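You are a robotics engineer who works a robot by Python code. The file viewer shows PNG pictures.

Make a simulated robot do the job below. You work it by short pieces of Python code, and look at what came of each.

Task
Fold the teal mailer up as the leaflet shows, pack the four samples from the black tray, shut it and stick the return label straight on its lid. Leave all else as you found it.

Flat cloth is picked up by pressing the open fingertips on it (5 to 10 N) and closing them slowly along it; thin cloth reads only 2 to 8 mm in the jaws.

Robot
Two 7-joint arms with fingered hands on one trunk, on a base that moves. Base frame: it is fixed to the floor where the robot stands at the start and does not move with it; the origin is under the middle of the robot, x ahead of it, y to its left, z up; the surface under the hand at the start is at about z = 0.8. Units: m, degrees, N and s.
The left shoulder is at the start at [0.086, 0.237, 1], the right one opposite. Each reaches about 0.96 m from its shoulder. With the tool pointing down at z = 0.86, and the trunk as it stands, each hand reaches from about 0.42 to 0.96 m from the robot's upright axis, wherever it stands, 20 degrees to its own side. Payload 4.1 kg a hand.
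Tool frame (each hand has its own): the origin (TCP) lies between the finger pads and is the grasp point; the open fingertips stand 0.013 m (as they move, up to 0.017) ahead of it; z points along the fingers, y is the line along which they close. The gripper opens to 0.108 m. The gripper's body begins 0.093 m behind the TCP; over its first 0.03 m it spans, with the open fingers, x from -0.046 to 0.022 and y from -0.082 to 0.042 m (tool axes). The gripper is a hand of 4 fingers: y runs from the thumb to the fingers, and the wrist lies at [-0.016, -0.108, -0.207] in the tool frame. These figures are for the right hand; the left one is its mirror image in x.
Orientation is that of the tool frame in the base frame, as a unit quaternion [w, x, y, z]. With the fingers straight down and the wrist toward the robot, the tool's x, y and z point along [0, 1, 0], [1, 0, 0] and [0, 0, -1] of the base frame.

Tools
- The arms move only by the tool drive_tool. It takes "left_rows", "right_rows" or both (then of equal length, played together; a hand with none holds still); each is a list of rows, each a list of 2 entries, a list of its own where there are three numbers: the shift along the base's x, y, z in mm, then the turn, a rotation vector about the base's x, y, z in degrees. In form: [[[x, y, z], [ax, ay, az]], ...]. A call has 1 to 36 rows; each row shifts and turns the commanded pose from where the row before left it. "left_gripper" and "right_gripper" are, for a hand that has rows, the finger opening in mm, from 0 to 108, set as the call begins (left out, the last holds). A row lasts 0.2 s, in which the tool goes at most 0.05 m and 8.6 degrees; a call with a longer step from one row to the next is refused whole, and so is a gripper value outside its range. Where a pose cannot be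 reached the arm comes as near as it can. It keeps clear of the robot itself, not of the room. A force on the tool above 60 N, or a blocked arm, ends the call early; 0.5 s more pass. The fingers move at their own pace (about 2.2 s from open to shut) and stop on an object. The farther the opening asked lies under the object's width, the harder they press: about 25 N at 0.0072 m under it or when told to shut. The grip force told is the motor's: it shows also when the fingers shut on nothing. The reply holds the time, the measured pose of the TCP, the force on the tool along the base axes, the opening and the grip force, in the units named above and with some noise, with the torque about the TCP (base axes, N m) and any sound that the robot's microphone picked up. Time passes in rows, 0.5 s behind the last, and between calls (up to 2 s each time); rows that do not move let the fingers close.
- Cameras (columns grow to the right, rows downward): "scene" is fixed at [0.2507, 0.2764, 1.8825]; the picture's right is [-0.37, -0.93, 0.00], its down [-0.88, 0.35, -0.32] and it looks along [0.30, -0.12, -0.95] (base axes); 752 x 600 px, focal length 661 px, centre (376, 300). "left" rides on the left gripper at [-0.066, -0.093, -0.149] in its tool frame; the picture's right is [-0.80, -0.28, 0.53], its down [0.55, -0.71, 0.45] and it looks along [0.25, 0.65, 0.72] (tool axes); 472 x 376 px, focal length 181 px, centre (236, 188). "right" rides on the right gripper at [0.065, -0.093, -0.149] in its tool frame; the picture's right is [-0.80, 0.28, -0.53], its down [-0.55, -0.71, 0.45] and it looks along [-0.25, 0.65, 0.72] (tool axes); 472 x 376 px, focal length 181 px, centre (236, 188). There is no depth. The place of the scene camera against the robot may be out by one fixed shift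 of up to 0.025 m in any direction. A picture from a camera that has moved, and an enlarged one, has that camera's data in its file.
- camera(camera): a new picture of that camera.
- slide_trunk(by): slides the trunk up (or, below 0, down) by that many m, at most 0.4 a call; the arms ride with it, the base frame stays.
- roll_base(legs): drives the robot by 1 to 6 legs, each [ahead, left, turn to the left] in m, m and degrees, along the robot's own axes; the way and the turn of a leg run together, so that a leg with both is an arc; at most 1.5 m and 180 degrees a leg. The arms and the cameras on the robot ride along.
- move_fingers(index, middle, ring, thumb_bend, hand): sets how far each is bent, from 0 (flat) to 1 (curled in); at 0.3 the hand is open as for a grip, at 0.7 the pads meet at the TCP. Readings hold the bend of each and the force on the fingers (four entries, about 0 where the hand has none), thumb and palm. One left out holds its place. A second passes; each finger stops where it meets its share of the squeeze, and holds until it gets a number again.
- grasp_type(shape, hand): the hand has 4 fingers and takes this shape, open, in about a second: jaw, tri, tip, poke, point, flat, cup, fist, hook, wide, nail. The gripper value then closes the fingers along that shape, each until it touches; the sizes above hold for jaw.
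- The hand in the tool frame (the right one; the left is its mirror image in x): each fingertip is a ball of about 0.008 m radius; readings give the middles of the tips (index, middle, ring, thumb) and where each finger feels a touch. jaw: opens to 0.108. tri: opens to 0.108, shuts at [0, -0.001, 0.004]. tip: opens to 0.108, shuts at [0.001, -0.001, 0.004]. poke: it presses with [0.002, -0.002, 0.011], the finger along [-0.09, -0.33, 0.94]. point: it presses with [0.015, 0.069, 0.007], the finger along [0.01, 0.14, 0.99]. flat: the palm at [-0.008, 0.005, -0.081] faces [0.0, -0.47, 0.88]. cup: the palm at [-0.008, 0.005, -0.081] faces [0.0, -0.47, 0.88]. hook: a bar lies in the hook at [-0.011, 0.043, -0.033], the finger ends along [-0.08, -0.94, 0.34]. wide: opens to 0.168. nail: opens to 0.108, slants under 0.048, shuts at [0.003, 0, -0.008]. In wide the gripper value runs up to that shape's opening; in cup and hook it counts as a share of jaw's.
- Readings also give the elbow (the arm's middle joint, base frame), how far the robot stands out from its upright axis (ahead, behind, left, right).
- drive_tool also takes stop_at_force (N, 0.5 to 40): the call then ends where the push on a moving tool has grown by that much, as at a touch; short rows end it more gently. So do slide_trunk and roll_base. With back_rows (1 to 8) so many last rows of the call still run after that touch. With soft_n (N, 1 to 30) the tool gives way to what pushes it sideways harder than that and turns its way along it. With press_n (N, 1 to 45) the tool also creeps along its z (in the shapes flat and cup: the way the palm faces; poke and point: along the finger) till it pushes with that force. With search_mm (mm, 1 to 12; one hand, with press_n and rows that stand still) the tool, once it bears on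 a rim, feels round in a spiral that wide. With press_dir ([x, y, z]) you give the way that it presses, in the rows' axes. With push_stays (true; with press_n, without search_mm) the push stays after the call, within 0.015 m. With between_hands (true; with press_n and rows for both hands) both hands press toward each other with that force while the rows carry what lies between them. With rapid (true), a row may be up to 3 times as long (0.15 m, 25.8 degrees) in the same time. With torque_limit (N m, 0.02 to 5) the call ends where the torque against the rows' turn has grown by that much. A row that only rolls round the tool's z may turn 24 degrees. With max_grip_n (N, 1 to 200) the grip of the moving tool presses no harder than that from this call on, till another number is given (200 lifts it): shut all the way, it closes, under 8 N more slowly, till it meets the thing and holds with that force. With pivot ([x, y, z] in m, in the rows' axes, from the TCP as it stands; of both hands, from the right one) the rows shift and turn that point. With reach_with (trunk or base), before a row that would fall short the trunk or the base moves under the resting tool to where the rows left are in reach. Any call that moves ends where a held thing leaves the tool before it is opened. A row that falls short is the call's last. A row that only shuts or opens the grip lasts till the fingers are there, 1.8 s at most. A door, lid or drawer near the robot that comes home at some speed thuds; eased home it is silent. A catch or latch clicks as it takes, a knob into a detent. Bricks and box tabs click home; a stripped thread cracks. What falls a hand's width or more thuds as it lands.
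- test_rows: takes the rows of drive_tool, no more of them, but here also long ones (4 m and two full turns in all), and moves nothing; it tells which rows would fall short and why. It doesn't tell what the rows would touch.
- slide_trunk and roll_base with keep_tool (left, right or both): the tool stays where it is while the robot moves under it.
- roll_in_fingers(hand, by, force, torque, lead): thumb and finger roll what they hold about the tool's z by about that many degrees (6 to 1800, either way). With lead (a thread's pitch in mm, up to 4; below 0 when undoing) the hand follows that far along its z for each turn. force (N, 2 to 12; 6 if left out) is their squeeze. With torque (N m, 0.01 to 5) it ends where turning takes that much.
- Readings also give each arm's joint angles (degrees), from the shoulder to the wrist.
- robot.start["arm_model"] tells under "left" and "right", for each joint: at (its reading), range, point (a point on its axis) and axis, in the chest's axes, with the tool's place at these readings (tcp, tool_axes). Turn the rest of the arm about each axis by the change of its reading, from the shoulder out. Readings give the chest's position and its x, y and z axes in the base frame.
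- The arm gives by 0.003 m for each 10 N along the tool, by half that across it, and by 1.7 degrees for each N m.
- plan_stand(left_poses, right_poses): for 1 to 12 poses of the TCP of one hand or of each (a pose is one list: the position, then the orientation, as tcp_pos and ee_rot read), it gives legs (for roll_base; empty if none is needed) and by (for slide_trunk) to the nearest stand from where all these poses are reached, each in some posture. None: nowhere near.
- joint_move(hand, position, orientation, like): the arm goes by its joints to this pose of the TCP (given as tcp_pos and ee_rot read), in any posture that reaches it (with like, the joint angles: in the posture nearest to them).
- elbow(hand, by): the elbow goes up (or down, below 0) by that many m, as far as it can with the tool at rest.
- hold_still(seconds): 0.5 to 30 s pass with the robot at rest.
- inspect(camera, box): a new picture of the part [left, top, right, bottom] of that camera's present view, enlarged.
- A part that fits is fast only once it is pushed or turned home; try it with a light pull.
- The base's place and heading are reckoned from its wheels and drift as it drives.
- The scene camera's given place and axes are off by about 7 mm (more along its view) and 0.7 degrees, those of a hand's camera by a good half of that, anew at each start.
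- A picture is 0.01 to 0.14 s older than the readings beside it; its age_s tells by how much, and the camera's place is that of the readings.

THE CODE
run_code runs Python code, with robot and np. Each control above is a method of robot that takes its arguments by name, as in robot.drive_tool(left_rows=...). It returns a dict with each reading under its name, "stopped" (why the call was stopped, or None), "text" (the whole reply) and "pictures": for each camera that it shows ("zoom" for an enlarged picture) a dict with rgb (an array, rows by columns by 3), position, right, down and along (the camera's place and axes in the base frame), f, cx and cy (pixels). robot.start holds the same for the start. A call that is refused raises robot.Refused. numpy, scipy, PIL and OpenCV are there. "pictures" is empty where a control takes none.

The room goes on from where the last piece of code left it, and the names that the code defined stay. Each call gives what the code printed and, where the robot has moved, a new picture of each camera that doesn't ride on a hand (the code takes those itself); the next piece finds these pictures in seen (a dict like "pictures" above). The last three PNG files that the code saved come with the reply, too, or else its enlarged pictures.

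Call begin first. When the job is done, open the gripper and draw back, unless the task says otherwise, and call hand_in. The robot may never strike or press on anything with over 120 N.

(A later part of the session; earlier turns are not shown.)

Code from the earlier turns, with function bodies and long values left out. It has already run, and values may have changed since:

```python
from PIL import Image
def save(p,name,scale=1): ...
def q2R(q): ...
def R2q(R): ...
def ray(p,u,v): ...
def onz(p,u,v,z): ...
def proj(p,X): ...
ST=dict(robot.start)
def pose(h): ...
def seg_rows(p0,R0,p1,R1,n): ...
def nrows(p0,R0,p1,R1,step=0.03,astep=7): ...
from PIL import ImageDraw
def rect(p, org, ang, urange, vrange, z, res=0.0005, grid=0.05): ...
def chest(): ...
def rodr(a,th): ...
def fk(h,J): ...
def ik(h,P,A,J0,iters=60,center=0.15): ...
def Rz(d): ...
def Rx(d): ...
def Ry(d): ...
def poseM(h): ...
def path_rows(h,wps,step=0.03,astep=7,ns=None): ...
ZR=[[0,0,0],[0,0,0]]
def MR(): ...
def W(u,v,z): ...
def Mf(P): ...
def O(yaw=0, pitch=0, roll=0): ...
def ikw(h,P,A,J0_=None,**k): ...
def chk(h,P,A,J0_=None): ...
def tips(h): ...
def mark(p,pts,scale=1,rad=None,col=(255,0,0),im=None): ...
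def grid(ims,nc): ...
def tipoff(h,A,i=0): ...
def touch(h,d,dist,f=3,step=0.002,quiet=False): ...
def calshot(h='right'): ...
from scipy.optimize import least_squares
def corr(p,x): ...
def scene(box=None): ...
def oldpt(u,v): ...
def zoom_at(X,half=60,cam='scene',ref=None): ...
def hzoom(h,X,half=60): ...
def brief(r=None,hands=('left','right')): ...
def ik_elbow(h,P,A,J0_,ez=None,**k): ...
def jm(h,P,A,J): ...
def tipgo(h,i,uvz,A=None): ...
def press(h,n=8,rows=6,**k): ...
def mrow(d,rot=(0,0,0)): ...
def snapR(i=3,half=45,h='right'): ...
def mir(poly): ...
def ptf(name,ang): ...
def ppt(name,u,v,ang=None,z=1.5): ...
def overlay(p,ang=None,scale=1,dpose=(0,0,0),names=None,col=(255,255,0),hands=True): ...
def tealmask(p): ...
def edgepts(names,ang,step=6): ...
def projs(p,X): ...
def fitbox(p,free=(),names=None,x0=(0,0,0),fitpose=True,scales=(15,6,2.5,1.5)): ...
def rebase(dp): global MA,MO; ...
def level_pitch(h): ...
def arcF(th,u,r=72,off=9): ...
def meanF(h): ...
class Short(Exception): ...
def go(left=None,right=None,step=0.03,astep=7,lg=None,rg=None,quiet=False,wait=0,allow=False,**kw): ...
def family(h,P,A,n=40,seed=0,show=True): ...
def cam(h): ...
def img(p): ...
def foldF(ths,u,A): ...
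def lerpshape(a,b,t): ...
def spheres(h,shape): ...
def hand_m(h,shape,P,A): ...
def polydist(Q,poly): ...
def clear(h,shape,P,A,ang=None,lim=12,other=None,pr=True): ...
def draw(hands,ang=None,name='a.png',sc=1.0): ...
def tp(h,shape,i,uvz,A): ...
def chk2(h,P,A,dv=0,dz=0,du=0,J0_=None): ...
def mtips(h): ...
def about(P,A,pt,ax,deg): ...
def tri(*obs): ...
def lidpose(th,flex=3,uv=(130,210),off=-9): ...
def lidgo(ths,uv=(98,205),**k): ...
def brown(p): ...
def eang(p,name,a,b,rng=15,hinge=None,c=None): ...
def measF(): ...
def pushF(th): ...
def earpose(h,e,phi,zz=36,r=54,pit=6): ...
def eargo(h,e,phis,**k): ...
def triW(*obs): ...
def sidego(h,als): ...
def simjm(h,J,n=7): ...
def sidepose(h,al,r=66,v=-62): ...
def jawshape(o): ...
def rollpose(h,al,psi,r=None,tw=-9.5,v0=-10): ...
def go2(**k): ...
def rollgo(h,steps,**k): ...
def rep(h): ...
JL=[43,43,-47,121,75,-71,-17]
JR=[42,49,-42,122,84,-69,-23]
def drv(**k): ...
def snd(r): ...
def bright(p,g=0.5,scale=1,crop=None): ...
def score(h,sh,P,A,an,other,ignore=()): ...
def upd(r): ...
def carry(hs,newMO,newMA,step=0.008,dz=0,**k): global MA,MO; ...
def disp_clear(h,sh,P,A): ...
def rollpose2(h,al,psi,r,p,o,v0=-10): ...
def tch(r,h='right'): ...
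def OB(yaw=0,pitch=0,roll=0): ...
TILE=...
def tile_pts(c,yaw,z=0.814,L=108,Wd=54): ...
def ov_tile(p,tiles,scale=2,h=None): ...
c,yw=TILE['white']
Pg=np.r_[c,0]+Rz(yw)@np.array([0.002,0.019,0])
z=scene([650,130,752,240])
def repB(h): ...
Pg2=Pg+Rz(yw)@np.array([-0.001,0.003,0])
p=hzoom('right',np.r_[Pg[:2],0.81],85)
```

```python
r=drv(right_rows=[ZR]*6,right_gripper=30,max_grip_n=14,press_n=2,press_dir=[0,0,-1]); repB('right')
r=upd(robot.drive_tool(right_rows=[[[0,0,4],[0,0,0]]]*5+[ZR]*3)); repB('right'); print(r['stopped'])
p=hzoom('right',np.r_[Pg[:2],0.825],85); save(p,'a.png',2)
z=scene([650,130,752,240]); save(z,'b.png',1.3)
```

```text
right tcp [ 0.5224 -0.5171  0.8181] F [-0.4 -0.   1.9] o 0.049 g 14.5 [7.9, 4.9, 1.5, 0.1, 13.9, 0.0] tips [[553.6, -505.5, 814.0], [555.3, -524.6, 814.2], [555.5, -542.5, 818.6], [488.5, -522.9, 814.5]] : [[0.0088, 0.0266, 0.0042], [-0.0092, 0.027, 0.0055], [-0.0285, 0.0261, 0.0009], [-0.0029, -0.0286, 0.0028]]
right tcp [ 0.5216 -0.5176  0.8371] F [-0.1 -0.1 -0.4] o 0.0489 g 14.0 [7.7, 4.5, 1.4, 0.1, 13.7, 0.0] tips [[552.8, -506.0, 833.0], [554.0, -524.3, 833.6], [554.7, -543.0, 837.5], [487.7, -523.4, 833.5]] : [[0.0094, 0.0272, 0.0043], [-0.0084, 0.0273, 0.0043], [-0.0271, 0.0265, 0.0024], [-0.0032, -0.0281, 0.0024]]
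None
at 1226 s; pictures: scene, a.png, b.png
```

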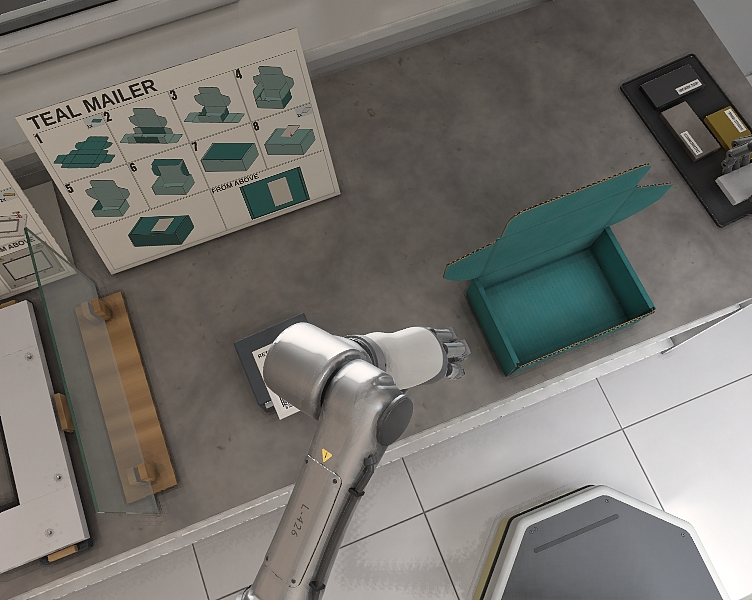

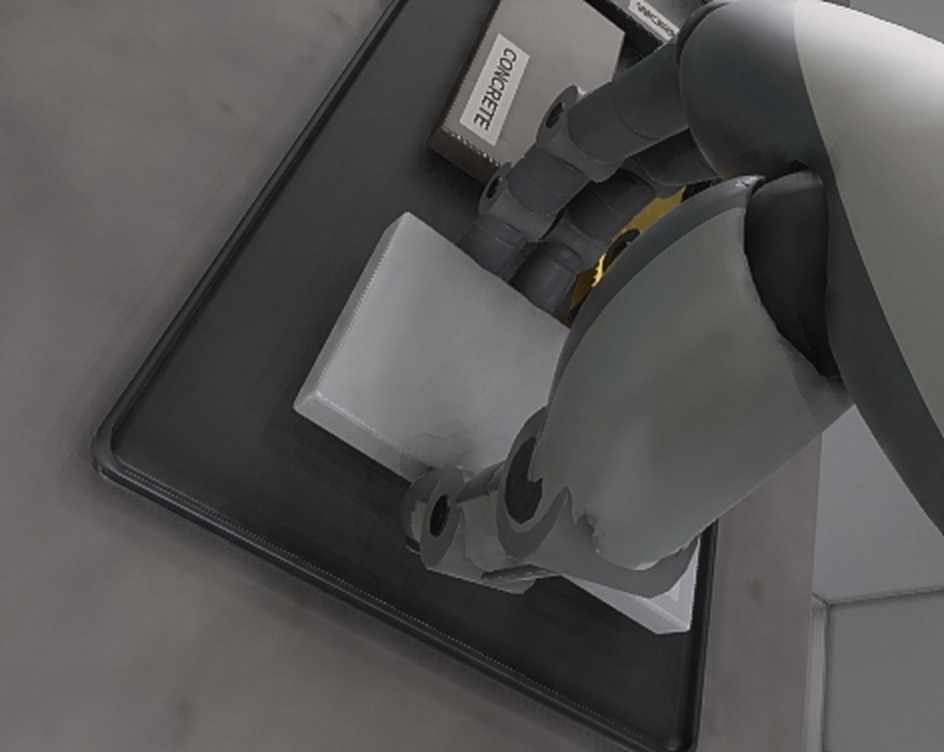

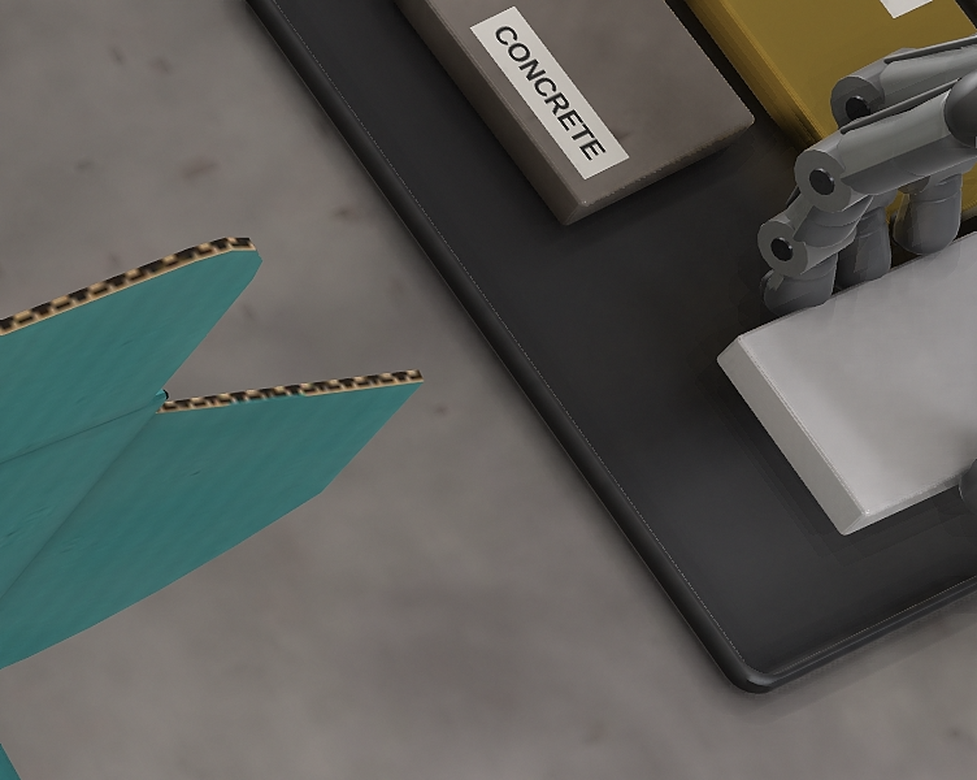

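```python
def fit_tile(obs,c0,yaw0,z0,L=108,Wd=54):
    def pts(x): 
        R=Rz(x[3])@Rx(x[4])@Ry(x[5]); return [x[:3]/1000+R@np.array([a*Wd/2000,b*L/2000,0]) for a,b in((-1,1),(1,1),(1,-1),(-1,-1))]
    def rs(x): 
        P=pts(x); return np.r_[np.concatenate([(proj(p,P[i])-np.array(uv))/p['f']*((P[i]-p['position'])@p['along'])*1000 for p,i,uv in obs]),0.05*x[4],0.2*x[5]]
    s=least_squares(rs,np.r_[np.array(c0)*1000,z0*1000,yaw0,0,0]); return s.x.round(1),np.abs(s.fun).max().round(1)
print(fit_tile([(p,0,(311/2,393/2)),(p,1,(409/2,212/2)),(p,3,(690/2,620/2)),(z,0,(864/1.3,512/1.3)),(z,1,(737/1.3,338/1.3))],c,4.6,0.835))
r=upd(robot.drive_tool(right_rows=[[[0,0,8],[0,0,0]]]*3+[ZR]*5,max_grip_n=20)); repB('right')
p=hzoom('right',np.array(ST['right_tcp_pos']),85); save(p,'a.png',2)
```

```text
(array([ 525.8, -539.7,  832.2,    4. ,    3.6,    0.5]), np.float64(2.2))
right tcp [ 0.5203 -0.5176  0.8593] F [ 0.1  0.2 -0.5] o 0.0469 g 20.3 [10.6, 5.4, 3.1, 0.0, 19.1, 0.0] tips [[551.5, -506.0, 855.2], [552.6, -525.5, 855.4], [553.3, -543.5, 859.7], [486.4, -523.4, 855.7]] : [[0.0085, 0.0271, 0.0039], [-0.0098, 0.0278, 0.0044], [-0.0276, 0.0263, 0.0042], [-0.0023, -0.0288, 0.003]]
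at 1228 s; pictures: scene, a.png
```

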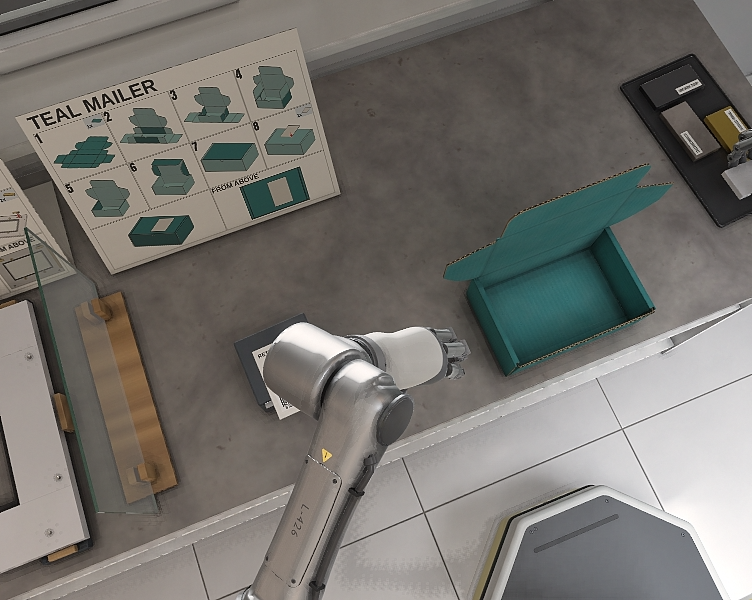

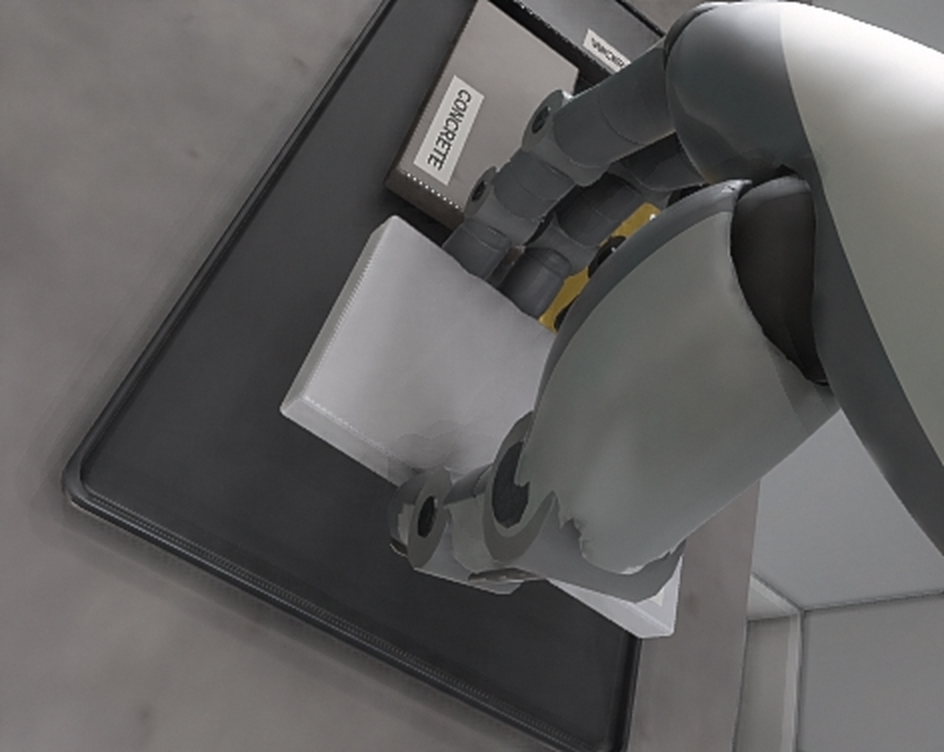

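```python
for u in (42,-40): clear('right',jawshape(66),W(u,-20,17),O(90),lim=14)
def carry_to_box(u,v,roll=0,zc=125):
    P=np.array(ST['right_tcp_pos']); A=pose('right')[1].as_matrix()
    go(right=[(np.r_[P[:2],0.8+zc/1000],A)],step=0.012,quiet=True)
    go(right=[(W(290,-25,zc),O(65)),(W(200,v,zc),O(90,0,roll)),(W(u,v,zc),O(90,0,roll))],step=0.016,astep=4,wait=1,quiet=True); repB('right')
carry_to_box(42,-20)
z=scene([440,170,752,400]); save(z,'a.png',1.3)
p=hzoom('right',np.array(ST['right_tcp_pos']),85); save(p,'b.png',2)
```

```text
right {'base:itip': 3, 'base:r': 10, 'base:m': 7, 'base:mtip': 3, 'base:ttip': 4, 'base:t': 10, 'base:i': 7, 'base:rtip': 7, 'table:itip': 6}
right {'base:itip': 3, 'base:r': 10, 'base:m': 7, 'base:mtip': 3, 'base:ttip': 4, 'base:t': 10, 'base:i': 7, 'base:rtip': 7, 'EFl:r': 13, 'EFl:m': 2, 'EBl:r': 5, 'EBl:m': 8, 'Sl:r': 8, 'Sl:m': 4, 'Rl:r': 7, 'Rl:m': 4, 'Il:r': 2, 'Il:m': -2, 'table:itip': 6}
right tcp [ 0.4298 -0.1562  0.9253] F [ 0.4  0.3 -0.7] o 0.046 g 19.8 [11.2, 6.8, 1.4, 0.0, 18.4, 0.1] tips [[420.5, -124.1, 919.6], [438.9, -124.5, 920.3], [457.6, -127.9, 926.0], [433.4, -189.1, 921.4]] : [[0.009, 0.0272, 0.0045], [-0.0098, 0.0269, 0.0037], [-0.0271, 0.0272, 0.007], [-0.0029, -0.0279, 0.0025]]
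at 1237 s; pictures: scene, a.png, b.png
```

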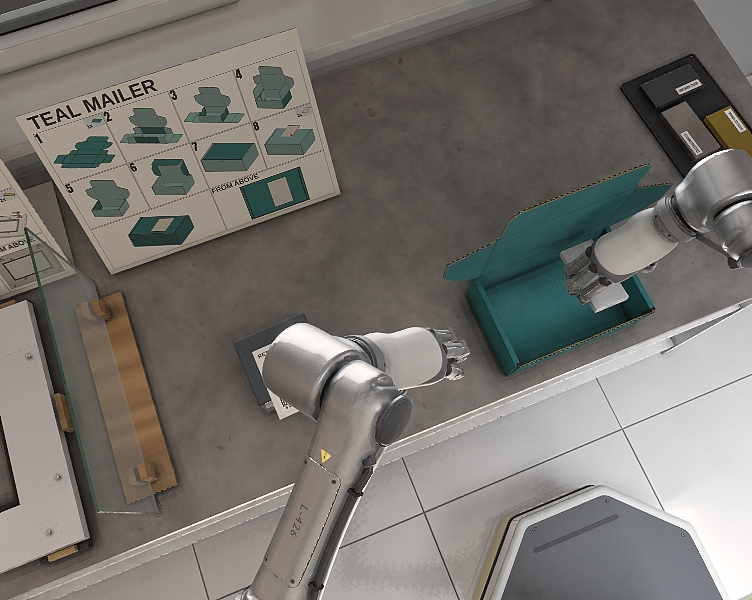

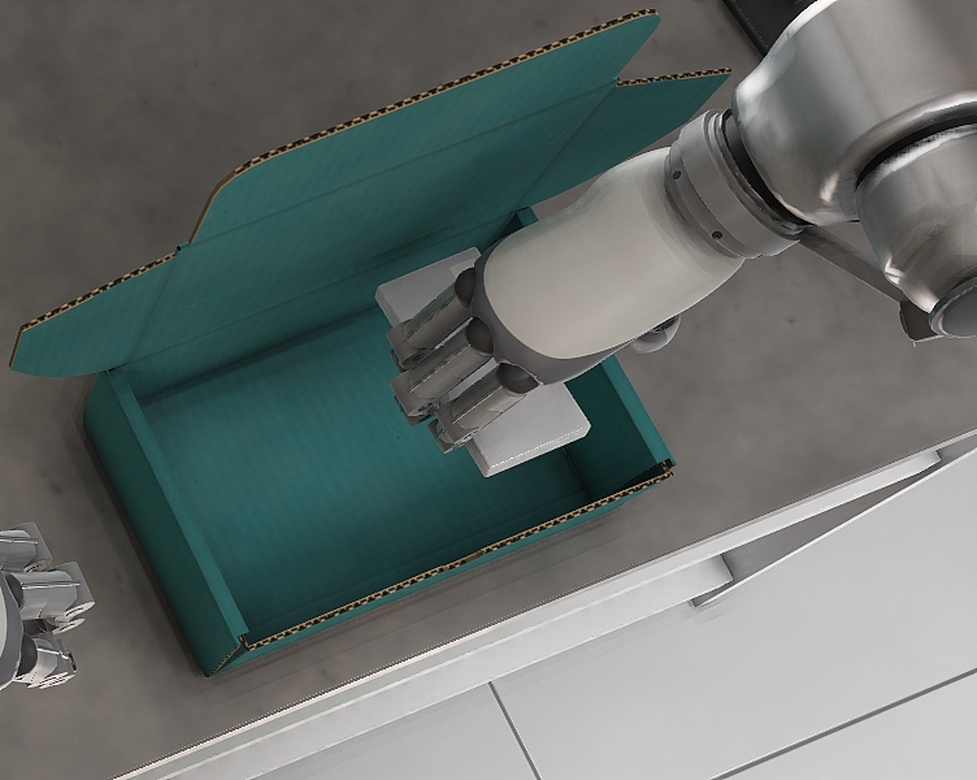

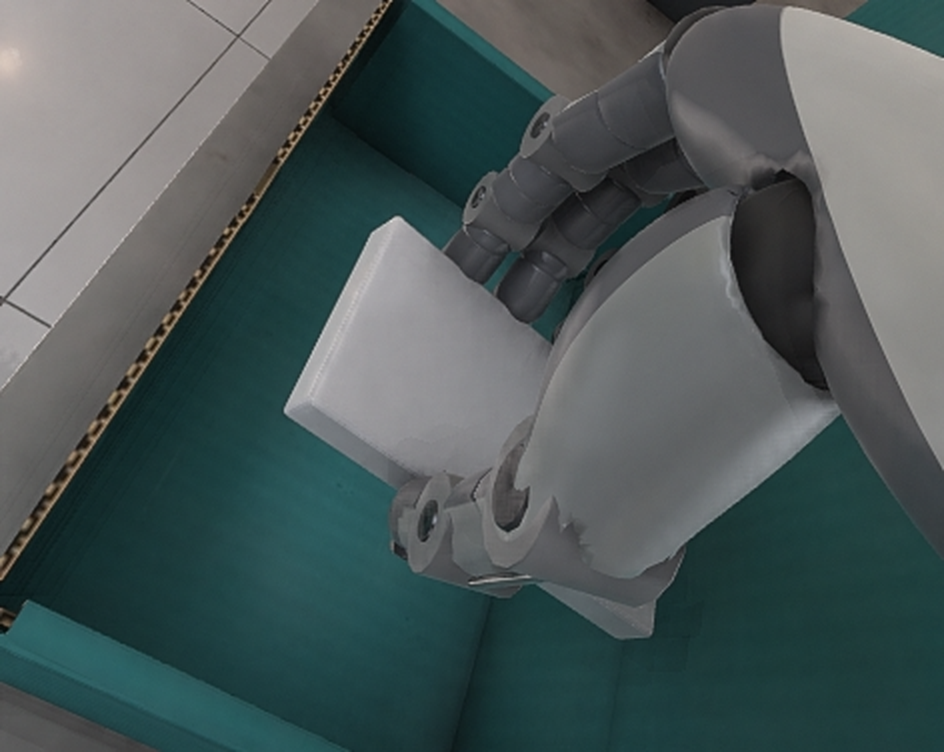

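```python
go(right=[(W(42,-18,45),O(90,0,-5))],step=0.016,quiet=True)
r=upd(robot.drive_tool(right_rows=[mrow([0,0,-2])]*18,stop_at_force=3)); repB('right'); print(r['stopped'])
r=upd(robot.drive_tool(right_rows=[ZR]*4,press_n=3,press_dir=[0,0,-1])); repB('right')
r=upd(robot.drive_tool(right_rows=[ZR]*4,right_gripper=64)); repB('right')
go2(right=[(W(42,-18,60),O(90,0,-5)),(W(42,-22,135),O(90)),(W(200,-25,140),O(90))],step=0.02,quiet=True)
z=scene([440,170,752,400]); save(z,'a.png',1.3)
```

```text
right tcp [ 0.4279 -0.1574  0.821 ] F [-0.3 -1.   1. ] o 0.0465 g 19.8 [11.7, 6.7, 5.7, 0.0, 19.9, 0.0] tips [[419.8, -124.4, 816.3], [437.5, -125.6, 818.3], [454.0, -130.4, 823.7], [431.4, -190.3, 817.1]] : [[0.0079, 0.0273, 0.0038], [-0.0093, 0.0272, 0.004], [-0.0256, 0.0274, 0.0068], [-0.0032, -0.0276, 0.0028]]
stopped in row 14 (right hand): the force on the tool changed by as much as was asked; the commanded pose now lies on the row's line, as far along as the tool got
right tcp [ 0.4297 -0.1566  0.8194] F [-0.6 -0.1  1.5] o 0.0465 g 19.8 [11.5, 6.6, 8.3, 0.1, 20.0, 0.1] tips [[421.6, -123.6, 814.7], [439.3, -124.8, 816.7], [455.8, -129.6, 822.1], [433.2, -189.5, 815.5]] : [[0.0076, 0.027, 0.0041], [-0.0085, 0.0263, 0.0037], [-0.0262, 0.0266, 0.0055], [-0.0033, -0.0274, 0.003]]
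right tcp [ 0.4284 -0.1561  0.8188] F [0.  0.  0.6] o 0.0651 g 0.1 [0.0, 0.1, 0.0, 0.0, 0.0, 0.0] tips [[420.3, -117.3, 815.0], [438.4, -115.2, 816.3], [455.3, -116.0, 821.0], [433.1, -196.7, 816.4]]
at 1249 s; pictures: scene, a.png
```

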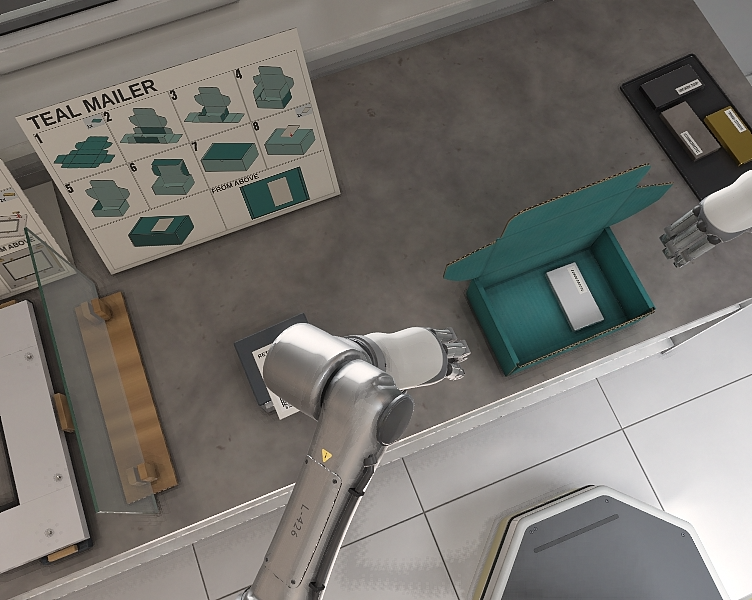

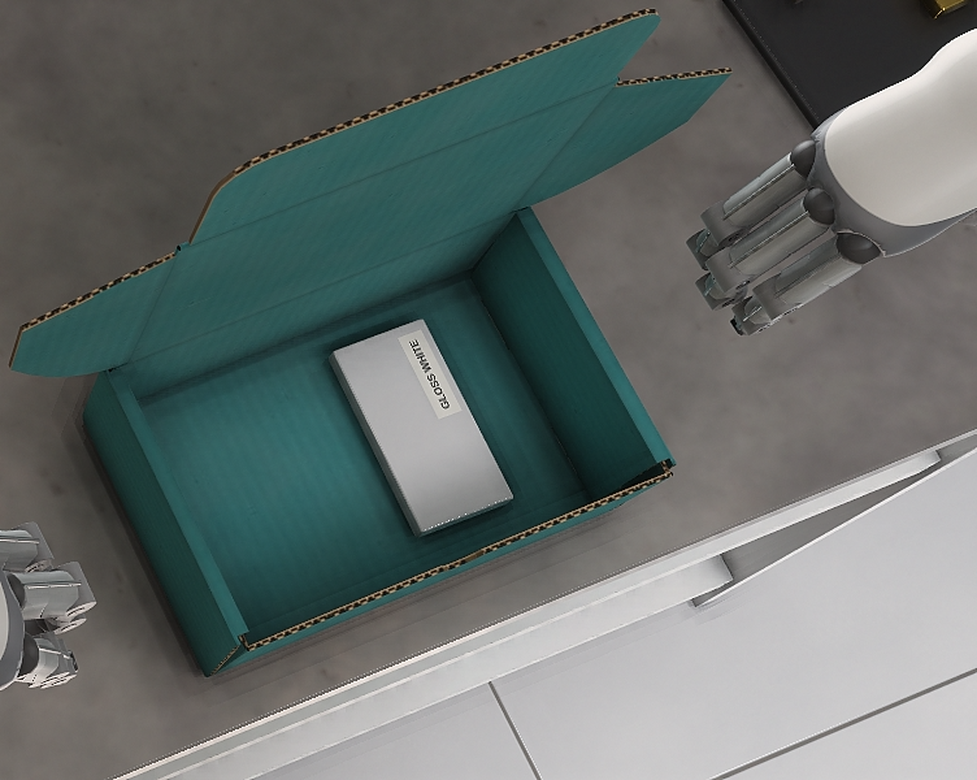

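```python
go2(right=[(W(340,-25,140),O(90))],step=0.03,quiet=True)
r=upd(robot.roll_base(legs=[[0.09,0,0]])); print(ST['robot x, y, heading']); brief(r)
def hover(name,thumb_gap=7.0,along=0.0,o=64,zh=0.838):
    c,yw=TILE[name]; R=Rz(yw); A=OB(yw)
    Pg=np.r_[c,0]+R@np.array([(o/2+7.5-27-thumb_gap)/1000,(3+along)/1000,0])
    P=np.array(ST['right_tcp_pos'])
    go2(right=[(np.r_[Pg[:2],0.92],A)],rg=o,step=0.03,max_grip_n=25,quiet=True)
    go2(right=[(np.r_[Pg[:2],zh],A)],step=0.015,wait=2)
    print('tips in tile frame',((np.array(tips('right'))-np.r_[c,0.8])@R*1000).round(1).tolist())
    p=hzoom('right',np.r_[Pg[:2],0.82],85); ov_tile(p,TILE.values(),2.2,'right').save('a.png')
    z=zoom_at(np.r_[c,0.82],50); ov_tile(z,TILE.values(),1.4,'right').save('b.png')
    return Pg,A
del TILE['white']
Pg,A=hover('conc')
```

```text
[-0.0604, -0.1252, -1.3]
L tcp [-296.8   19.4  241.2] F [ 0.2 -0.1  0.8] op 0.1041 g 0.0 ff [0.1, 0.0, 0.0, 0.1, 0.1, 0.0] J [47, 79, -21, 114, 122, -84, -40] el [0.2  0.46 1.14]
R tcp [341.9  59.7 141.4] F [ 0.   0.9 -0.2] op 0.065 g 0.1 ff [0.0, 0.1, 0.1, 0.0, 0.0, 0.0] J [62, 78, -55, 104, 123, -70, -57] el [ 0.21 -0.7   1.17]
R tcp [382.7 204.9  39.5] F [ 0.1 -0.2  0.2] op 0.065 g 0.1 ff [0.0, 0.0, 0.1, 0.0, 0.0, 0.0] J [66, 51, -55, 52, 115, -86, -85] el [ 0.34 -0.58  1.09]
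tips in tile frame [[46.2, 11.7, 36.0], [48.3, -6.5, 35.9], [47.6, -23.7, 39.2], [-33.2, -1.2, 37.1]]
at 1255 s; pictures: scene, a.png, b.png
```

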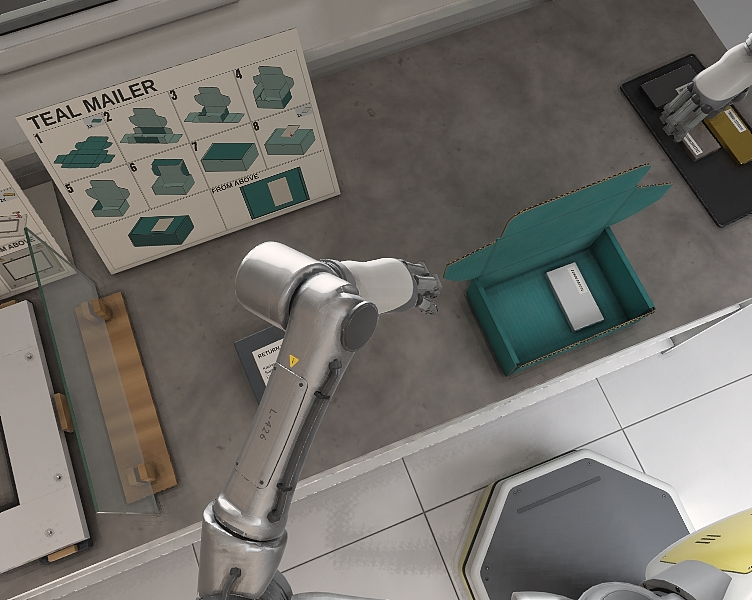

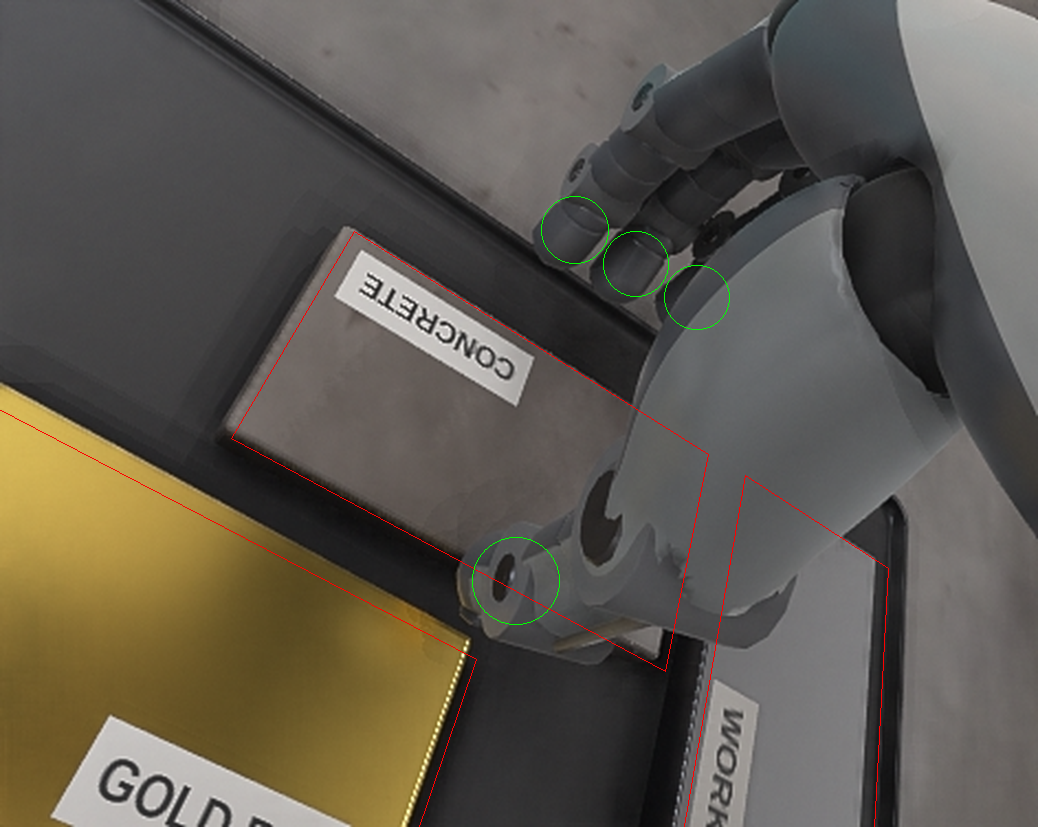

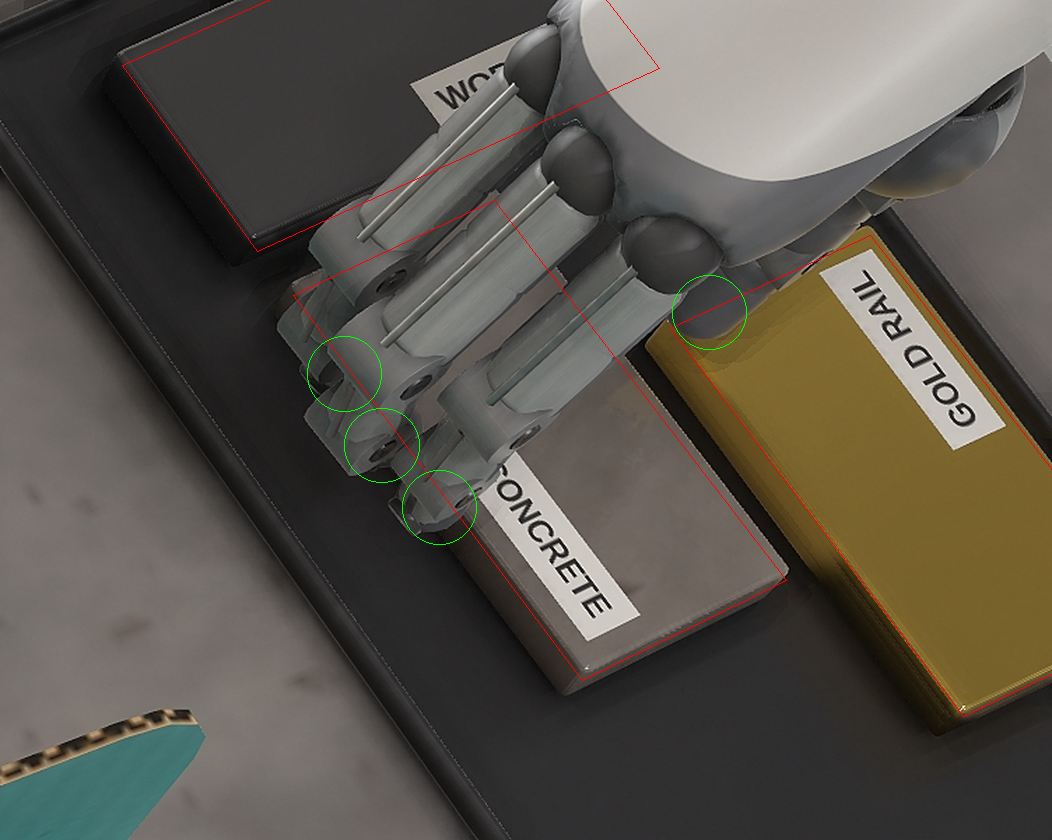

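```python
def descend(name,thumb_x=-34.0,o=None):
    c,yw=TILE[name]; R=Rz(yw)
    if o: drv(right_rows=[ZR]*3,right_gripper=o)
    t=(np.array(tips('right'))-np.r_[c,0.8])@R*1000
    d=R@np.array([thumb_x-t[3,0],0,0])
    drv(right_rows=[[[d[0],d[1],-5],[0,0,0]],ZR])
    t=(np.array(tips('right'))-np.r_[c,0.8])@R*1000; print(t.round(1).tolist())
    touch('right',[0,0,-1],0.026,f=3,quiet=True); repB('right'); print(((np.array(tips('right'))-np.r_[c,0.8])@R*1000).round(1).tolist())
def grab(n=18):
    r=drv(right_rows=[ZR]*6,right_gripper=30,max_grip_n=n,press_n=2,press_dir=[0,0,-1]); repB('right')
    r=upd(robot.drive_tool(right_rows=[[[0,0,4],[0,0,0]]]*5+[ZR]*3)); repB('right'); print(r['stopped'])
    p=hzoom('right',np.array(ST['right_tcp_pos']),85); save(p,'a.png',2)
descend('conc',o=60)
if ST['right_tcp_pos'][2]<0.8205: grab()
else: p=hzoom('right',np.array(ST['right_tcp_pos']),85); save(p,'a.png',2)
```

```text
[[39.4, 12.5, 29.5], [38.7, -4.8, 30.9], [39.4, -23.6, 35.1], [-36.4, -0.2, 32.3]]
right tcp [ 0.6549 -0.5044  0.8279] F [0.7 0.2 1.8] o 0.0605 g 0.0 [0.1, 0.1, 0.1, 0.0, 0.8, 0.0] tips [[642.7, -467.2, 822.3], [660.0, -466.4, 823.6], [678.6, -464.0, 827.8], [662.0, -541.5, 825.3]] : [-, -, -, [0.0, -0.0434, 0.0128]]
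[[39.1, 12.3, 22.3], [38.3, -5.0, 23.6], [39.0, -23.8, 27.8], [-36.7, -0.1, 25.3]]
at 1258 s; pictures: scene, a.png
```

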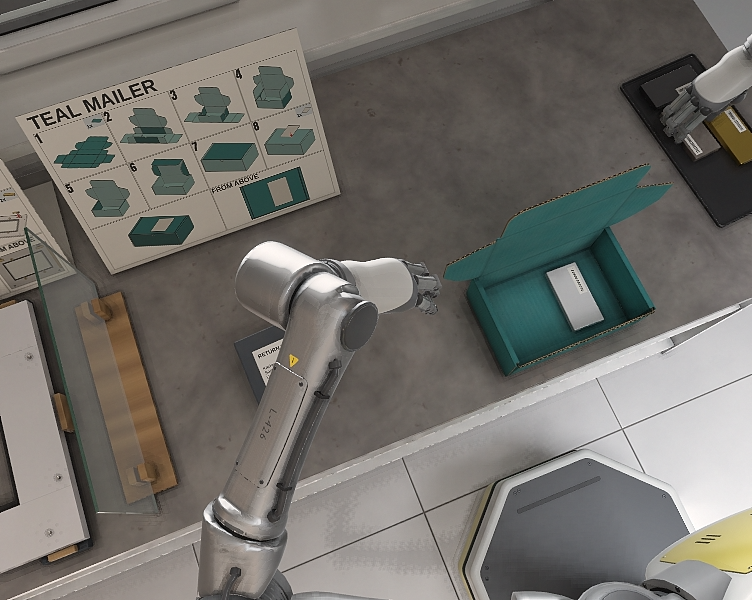

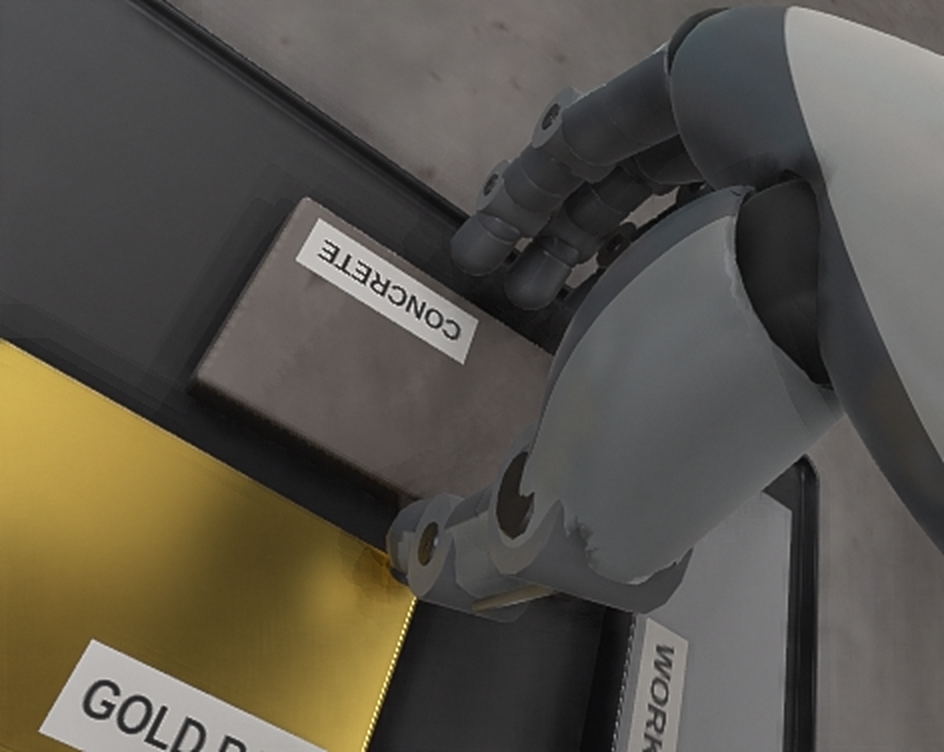

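```python
c,yw=TILE['conc']; d=Rz(yw)@np.array([4.5,0,0])
drv(right_rows=[[[0,0,1.5],[0,0,0]],[[d[0],d[1],0],[0,0,0]],ZR])
touch('right',[0,0,-1],0.02,f=3.5,quiet=True); repB('right'); print(((np.array(tips('right'))-np.r_[c,0.8])@Rz(yw)*1000).round(1).tolist())
if ST['right_tcp_pos'][2]<0.8205: grab()
else: p=hzoom('right',np.array(ST['right_tcp_pos']),85); save(p,'a.png',2)
```

```text
right tcp [ 0.655  -0.5002  0.817 ] F [ 0.2 -0.3  0.4] o 0.0599 g 0.0 [0.8, 0.1, 0.1, 0.1, 0.0, 0.0] tips [[643.4, -464.3, 813.4], [661.5, -461.3, 813.1], [678.6, -459.8, 817.1], [662.2, -537.3, 814.3]] : [[0.0122, 0.0397, 0.0127], -, -, -]
[[41.9, 11.3, 13.4], [43.2, -7.0, 13.1], [43.2, -24.2, 17.1], [-32.5, -0.7, 14.3]]
right tcp [ 0.6551 -0.5     0.8171] F [0.2 0.1 1.9] o 0.0486 g 17.9 [10.8, 5.7, 2.0, 0.1, 17.1, 0.0] tips [[643.2, -468.3, 813.2], [662.8, -466.9, 813.4], [679.5, -465.4, 817.1], [660.7, -533.2, 814.0]] : [[0.0089, 0.0274, 0.0058], [-0.0098, 0.0267, 0.0039], [-0.0272, 0.027, 0.0021], [-0.0033, -0.028, 0.0033]]
right tcp [ 0.6557 -0.4994  0.8348] F [-0.2  0.2 -0.5] o 0.0479 g 17.9 [9.5, 5.5, 1.9, 0.0, 17.0, 0.0] tips [[644.3, -468.2, 830.4], [663.4, -466.3, 831.0], [680.1, -464.8, 834.7], [661.3, -532.6, 831.7]] : [[0.0094, 0.0269, 0.005], [-0.0103, 0.0271, 0.0047], [-0.0269, 0.0272, 0.0008], [-0.0029, -0.0287, 0.0025]]
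None
at 1266 s; pictures: scene, a.png
```

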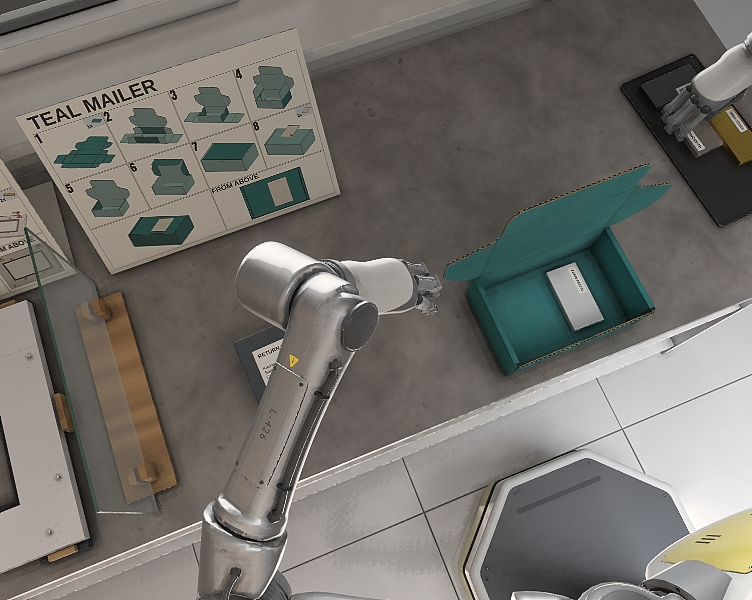

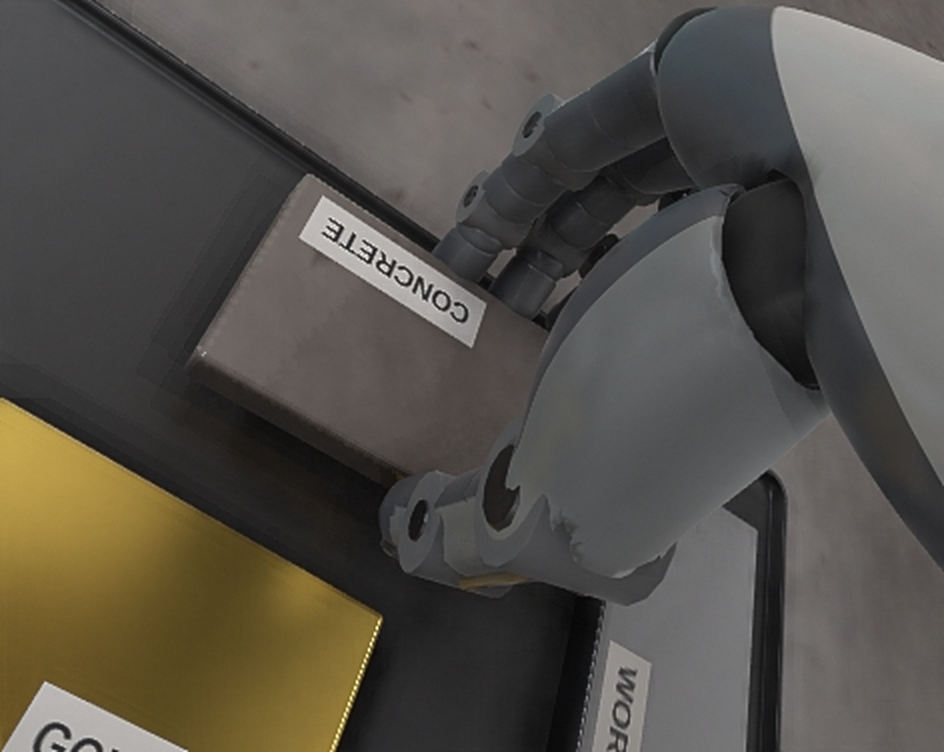

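```python
z=scene([440,170,752,400]); print([Mf(onz(z,a/1.3,b/1.3,0.815)).round(1).tolist() for a,b in [(333,353),(424,320),(513,496),(421,534)]])
def carry_to_box(u,v,zc=122):
    P=np.array(ST['right_tcp_pos']); A=pose('right')[1].as_matrix()
    go(right=[(np.r_[P[:2],0.8+zc/1000],A)],step=0.014,quiet=True)
    go(right=[(W(310,5,zc),O(80)),(W(215,v,zc),O(90)),(W(u,v,zc),O(90))],step=0.018,astep=4,quiet=True); repB('right')
def put(u,v,z0,o=59):
    go(right=[(W(u,v,z0+14),O(90))],step=0.014,quiet=True,stop_at_force=None) if False else go(right=[(W(u,v,z0+14),O(90))],step=0.014,quiet=True)
    r=upd(robot.drive_tool(right_rows=[mrow([0,0,-2])]*12,stop_at_force=3)); repB('right'); print(r['stopped'])
    r=upd(robot.drive_tool(right_rows=[ZR]*3,press_n=2,press_dir=[0,0,-1]))
    r=upd(robot.drive_tool(right_rows=[ZR]*4,right_gripper=o)); repB('right')
    go2(right=[(W(u,v,z0+25),O(90)),(W(u+4,v,130),O(90)),(W(260,v,135),O(90))],step=0.02)
    z=scene([440,170,752,400]); save(z,'a.png',1.3); return z
carry_to_box(-37,-2)
z=put(-37,-2,16)
```

```text
[[17.0, 57.8, 15.0], [71.8, 56.5, 15.0], [69.3, -50.8, 15.0], [14.1, -51.2, 15.0]]
right tcp [ 0.4475 -0.077   0.9202] F [-0.3  0.5 -0.3] o 0.0484 g 18.1 [10.3, 5.0, 2.5, 0.0, 17.8, 0.0] tips [[438.4, -44.8, 916.6], [457.8, -44.6, 916.6], [474.6, -44.4, 920.3], [450.4, -110.5, 916.9]] : [[0.0086, 0.0267, 0.0042], [-0.0103, 0.0268, 0.005], [-0.0268, 0.0268, 0.0022], [-0.0031, -0.028, 0.0031]]
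right tcp [ 0.444  -0.0788  0.8175] F [-0.2 -1.2 -0.1] o 0.0485 g 18.3 [9.9, 5.3, 2.7, 0.0, 17.6, 0.0] tips [[434.9, -46.7, 813.8], [454.3, -46.4, 813.9], [471.0, -46.2, 817.7], [447.0, -112.3, 814.3]] : [[0.0091, 0.0263, 0.0043], [-0.0106, 0.027, 0.0044], [-0.0275, 0.0265, 0.001], [-0.0027, -0.0282, 0.0026]]
stopped in row 10 (right hand): the force on the tool changed by as much as was asked; the commanded pose now lies on the row's line, as far along as the tool got
right tcp [ 0.4443 -0.0784  0.8173] F [-0.  -0.4  2.3] o 0.054 g 0.3 [1.5, 0.8, 1.7, 0.1, 3.9, 0.0] tips [[434.7, -43.3, 813.1], [453.6, -41.9, 813.5], [470.8, -43.6, 816.7], [447.2, -111.9, 814.0]] : [[0.0095, 0.0325, 0.0066], [-0.0123, 0.0347, 0.0106], [-0.0268, 0.0291, 0.0012], [-0.0017, -0.0299, 0.0057]]
R tcp [262.5  -1.6 131.9] F [ 0.4 -0.9  0.3] op 0.0576 g 0.0 ff [0.0, 0.0, 0.0, 0.0, 0.0, 0.0] J [57, 79, -51, 123, 114, -61, -40] el [ 0.2  -0.71  1.16]
at 1288 s; pictures: scene, a.png
```

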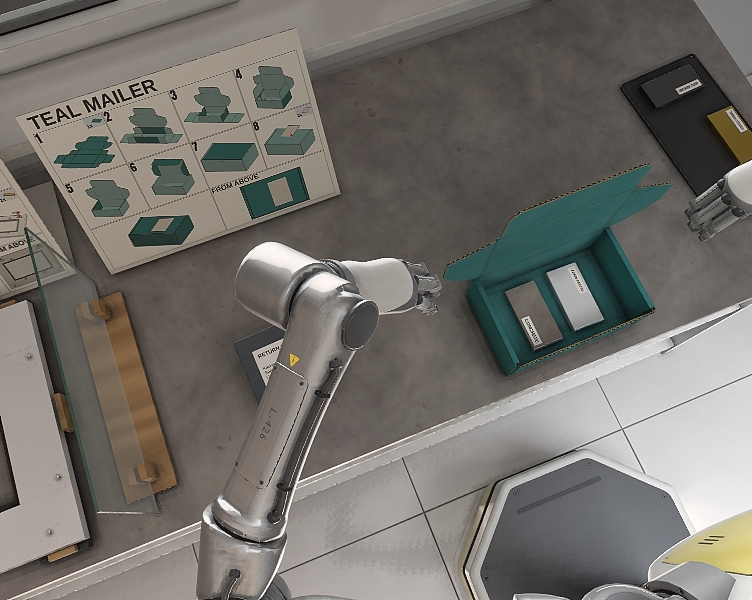

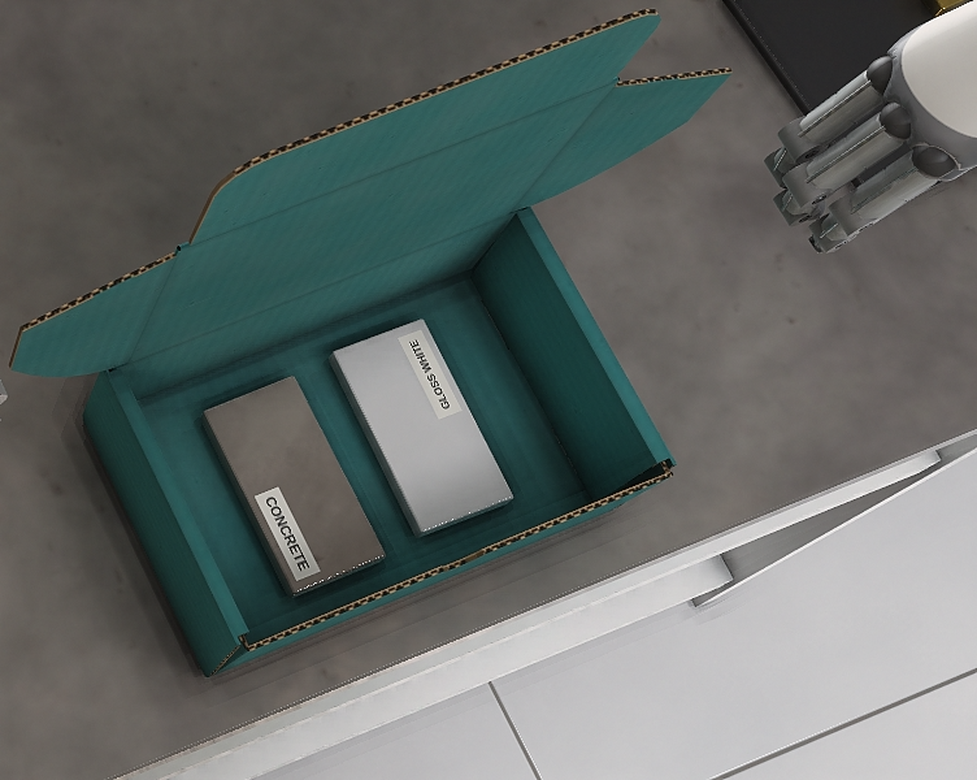

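```python
del TILE['conc']
go2(right=[(W(380,60,135),O(92))],step=0.03,quiet=True)
Pg,A=hover('gold',thumb_gap=7,o=66)
```

```text
R tcp [452.6 167.6  38.7] F [-0.1  0.  -0.1] op 0.0653 g 0.0 ff [0.1, 0.1, 0.0, 0.1, 0.0, 0.0] J [61, 56, -50, 54, 114, -90, -89] el [ 0.3  -0.63  1.1 ]
tips in tile frame [[50.2, 10.3, 34.2], [51.8, -8.8, 34.6], [51.0, -25.5, 38.5], [-30.9, -1.6, 35.5]]
at 1293 s; pictures: scene, a.png, b.png
```

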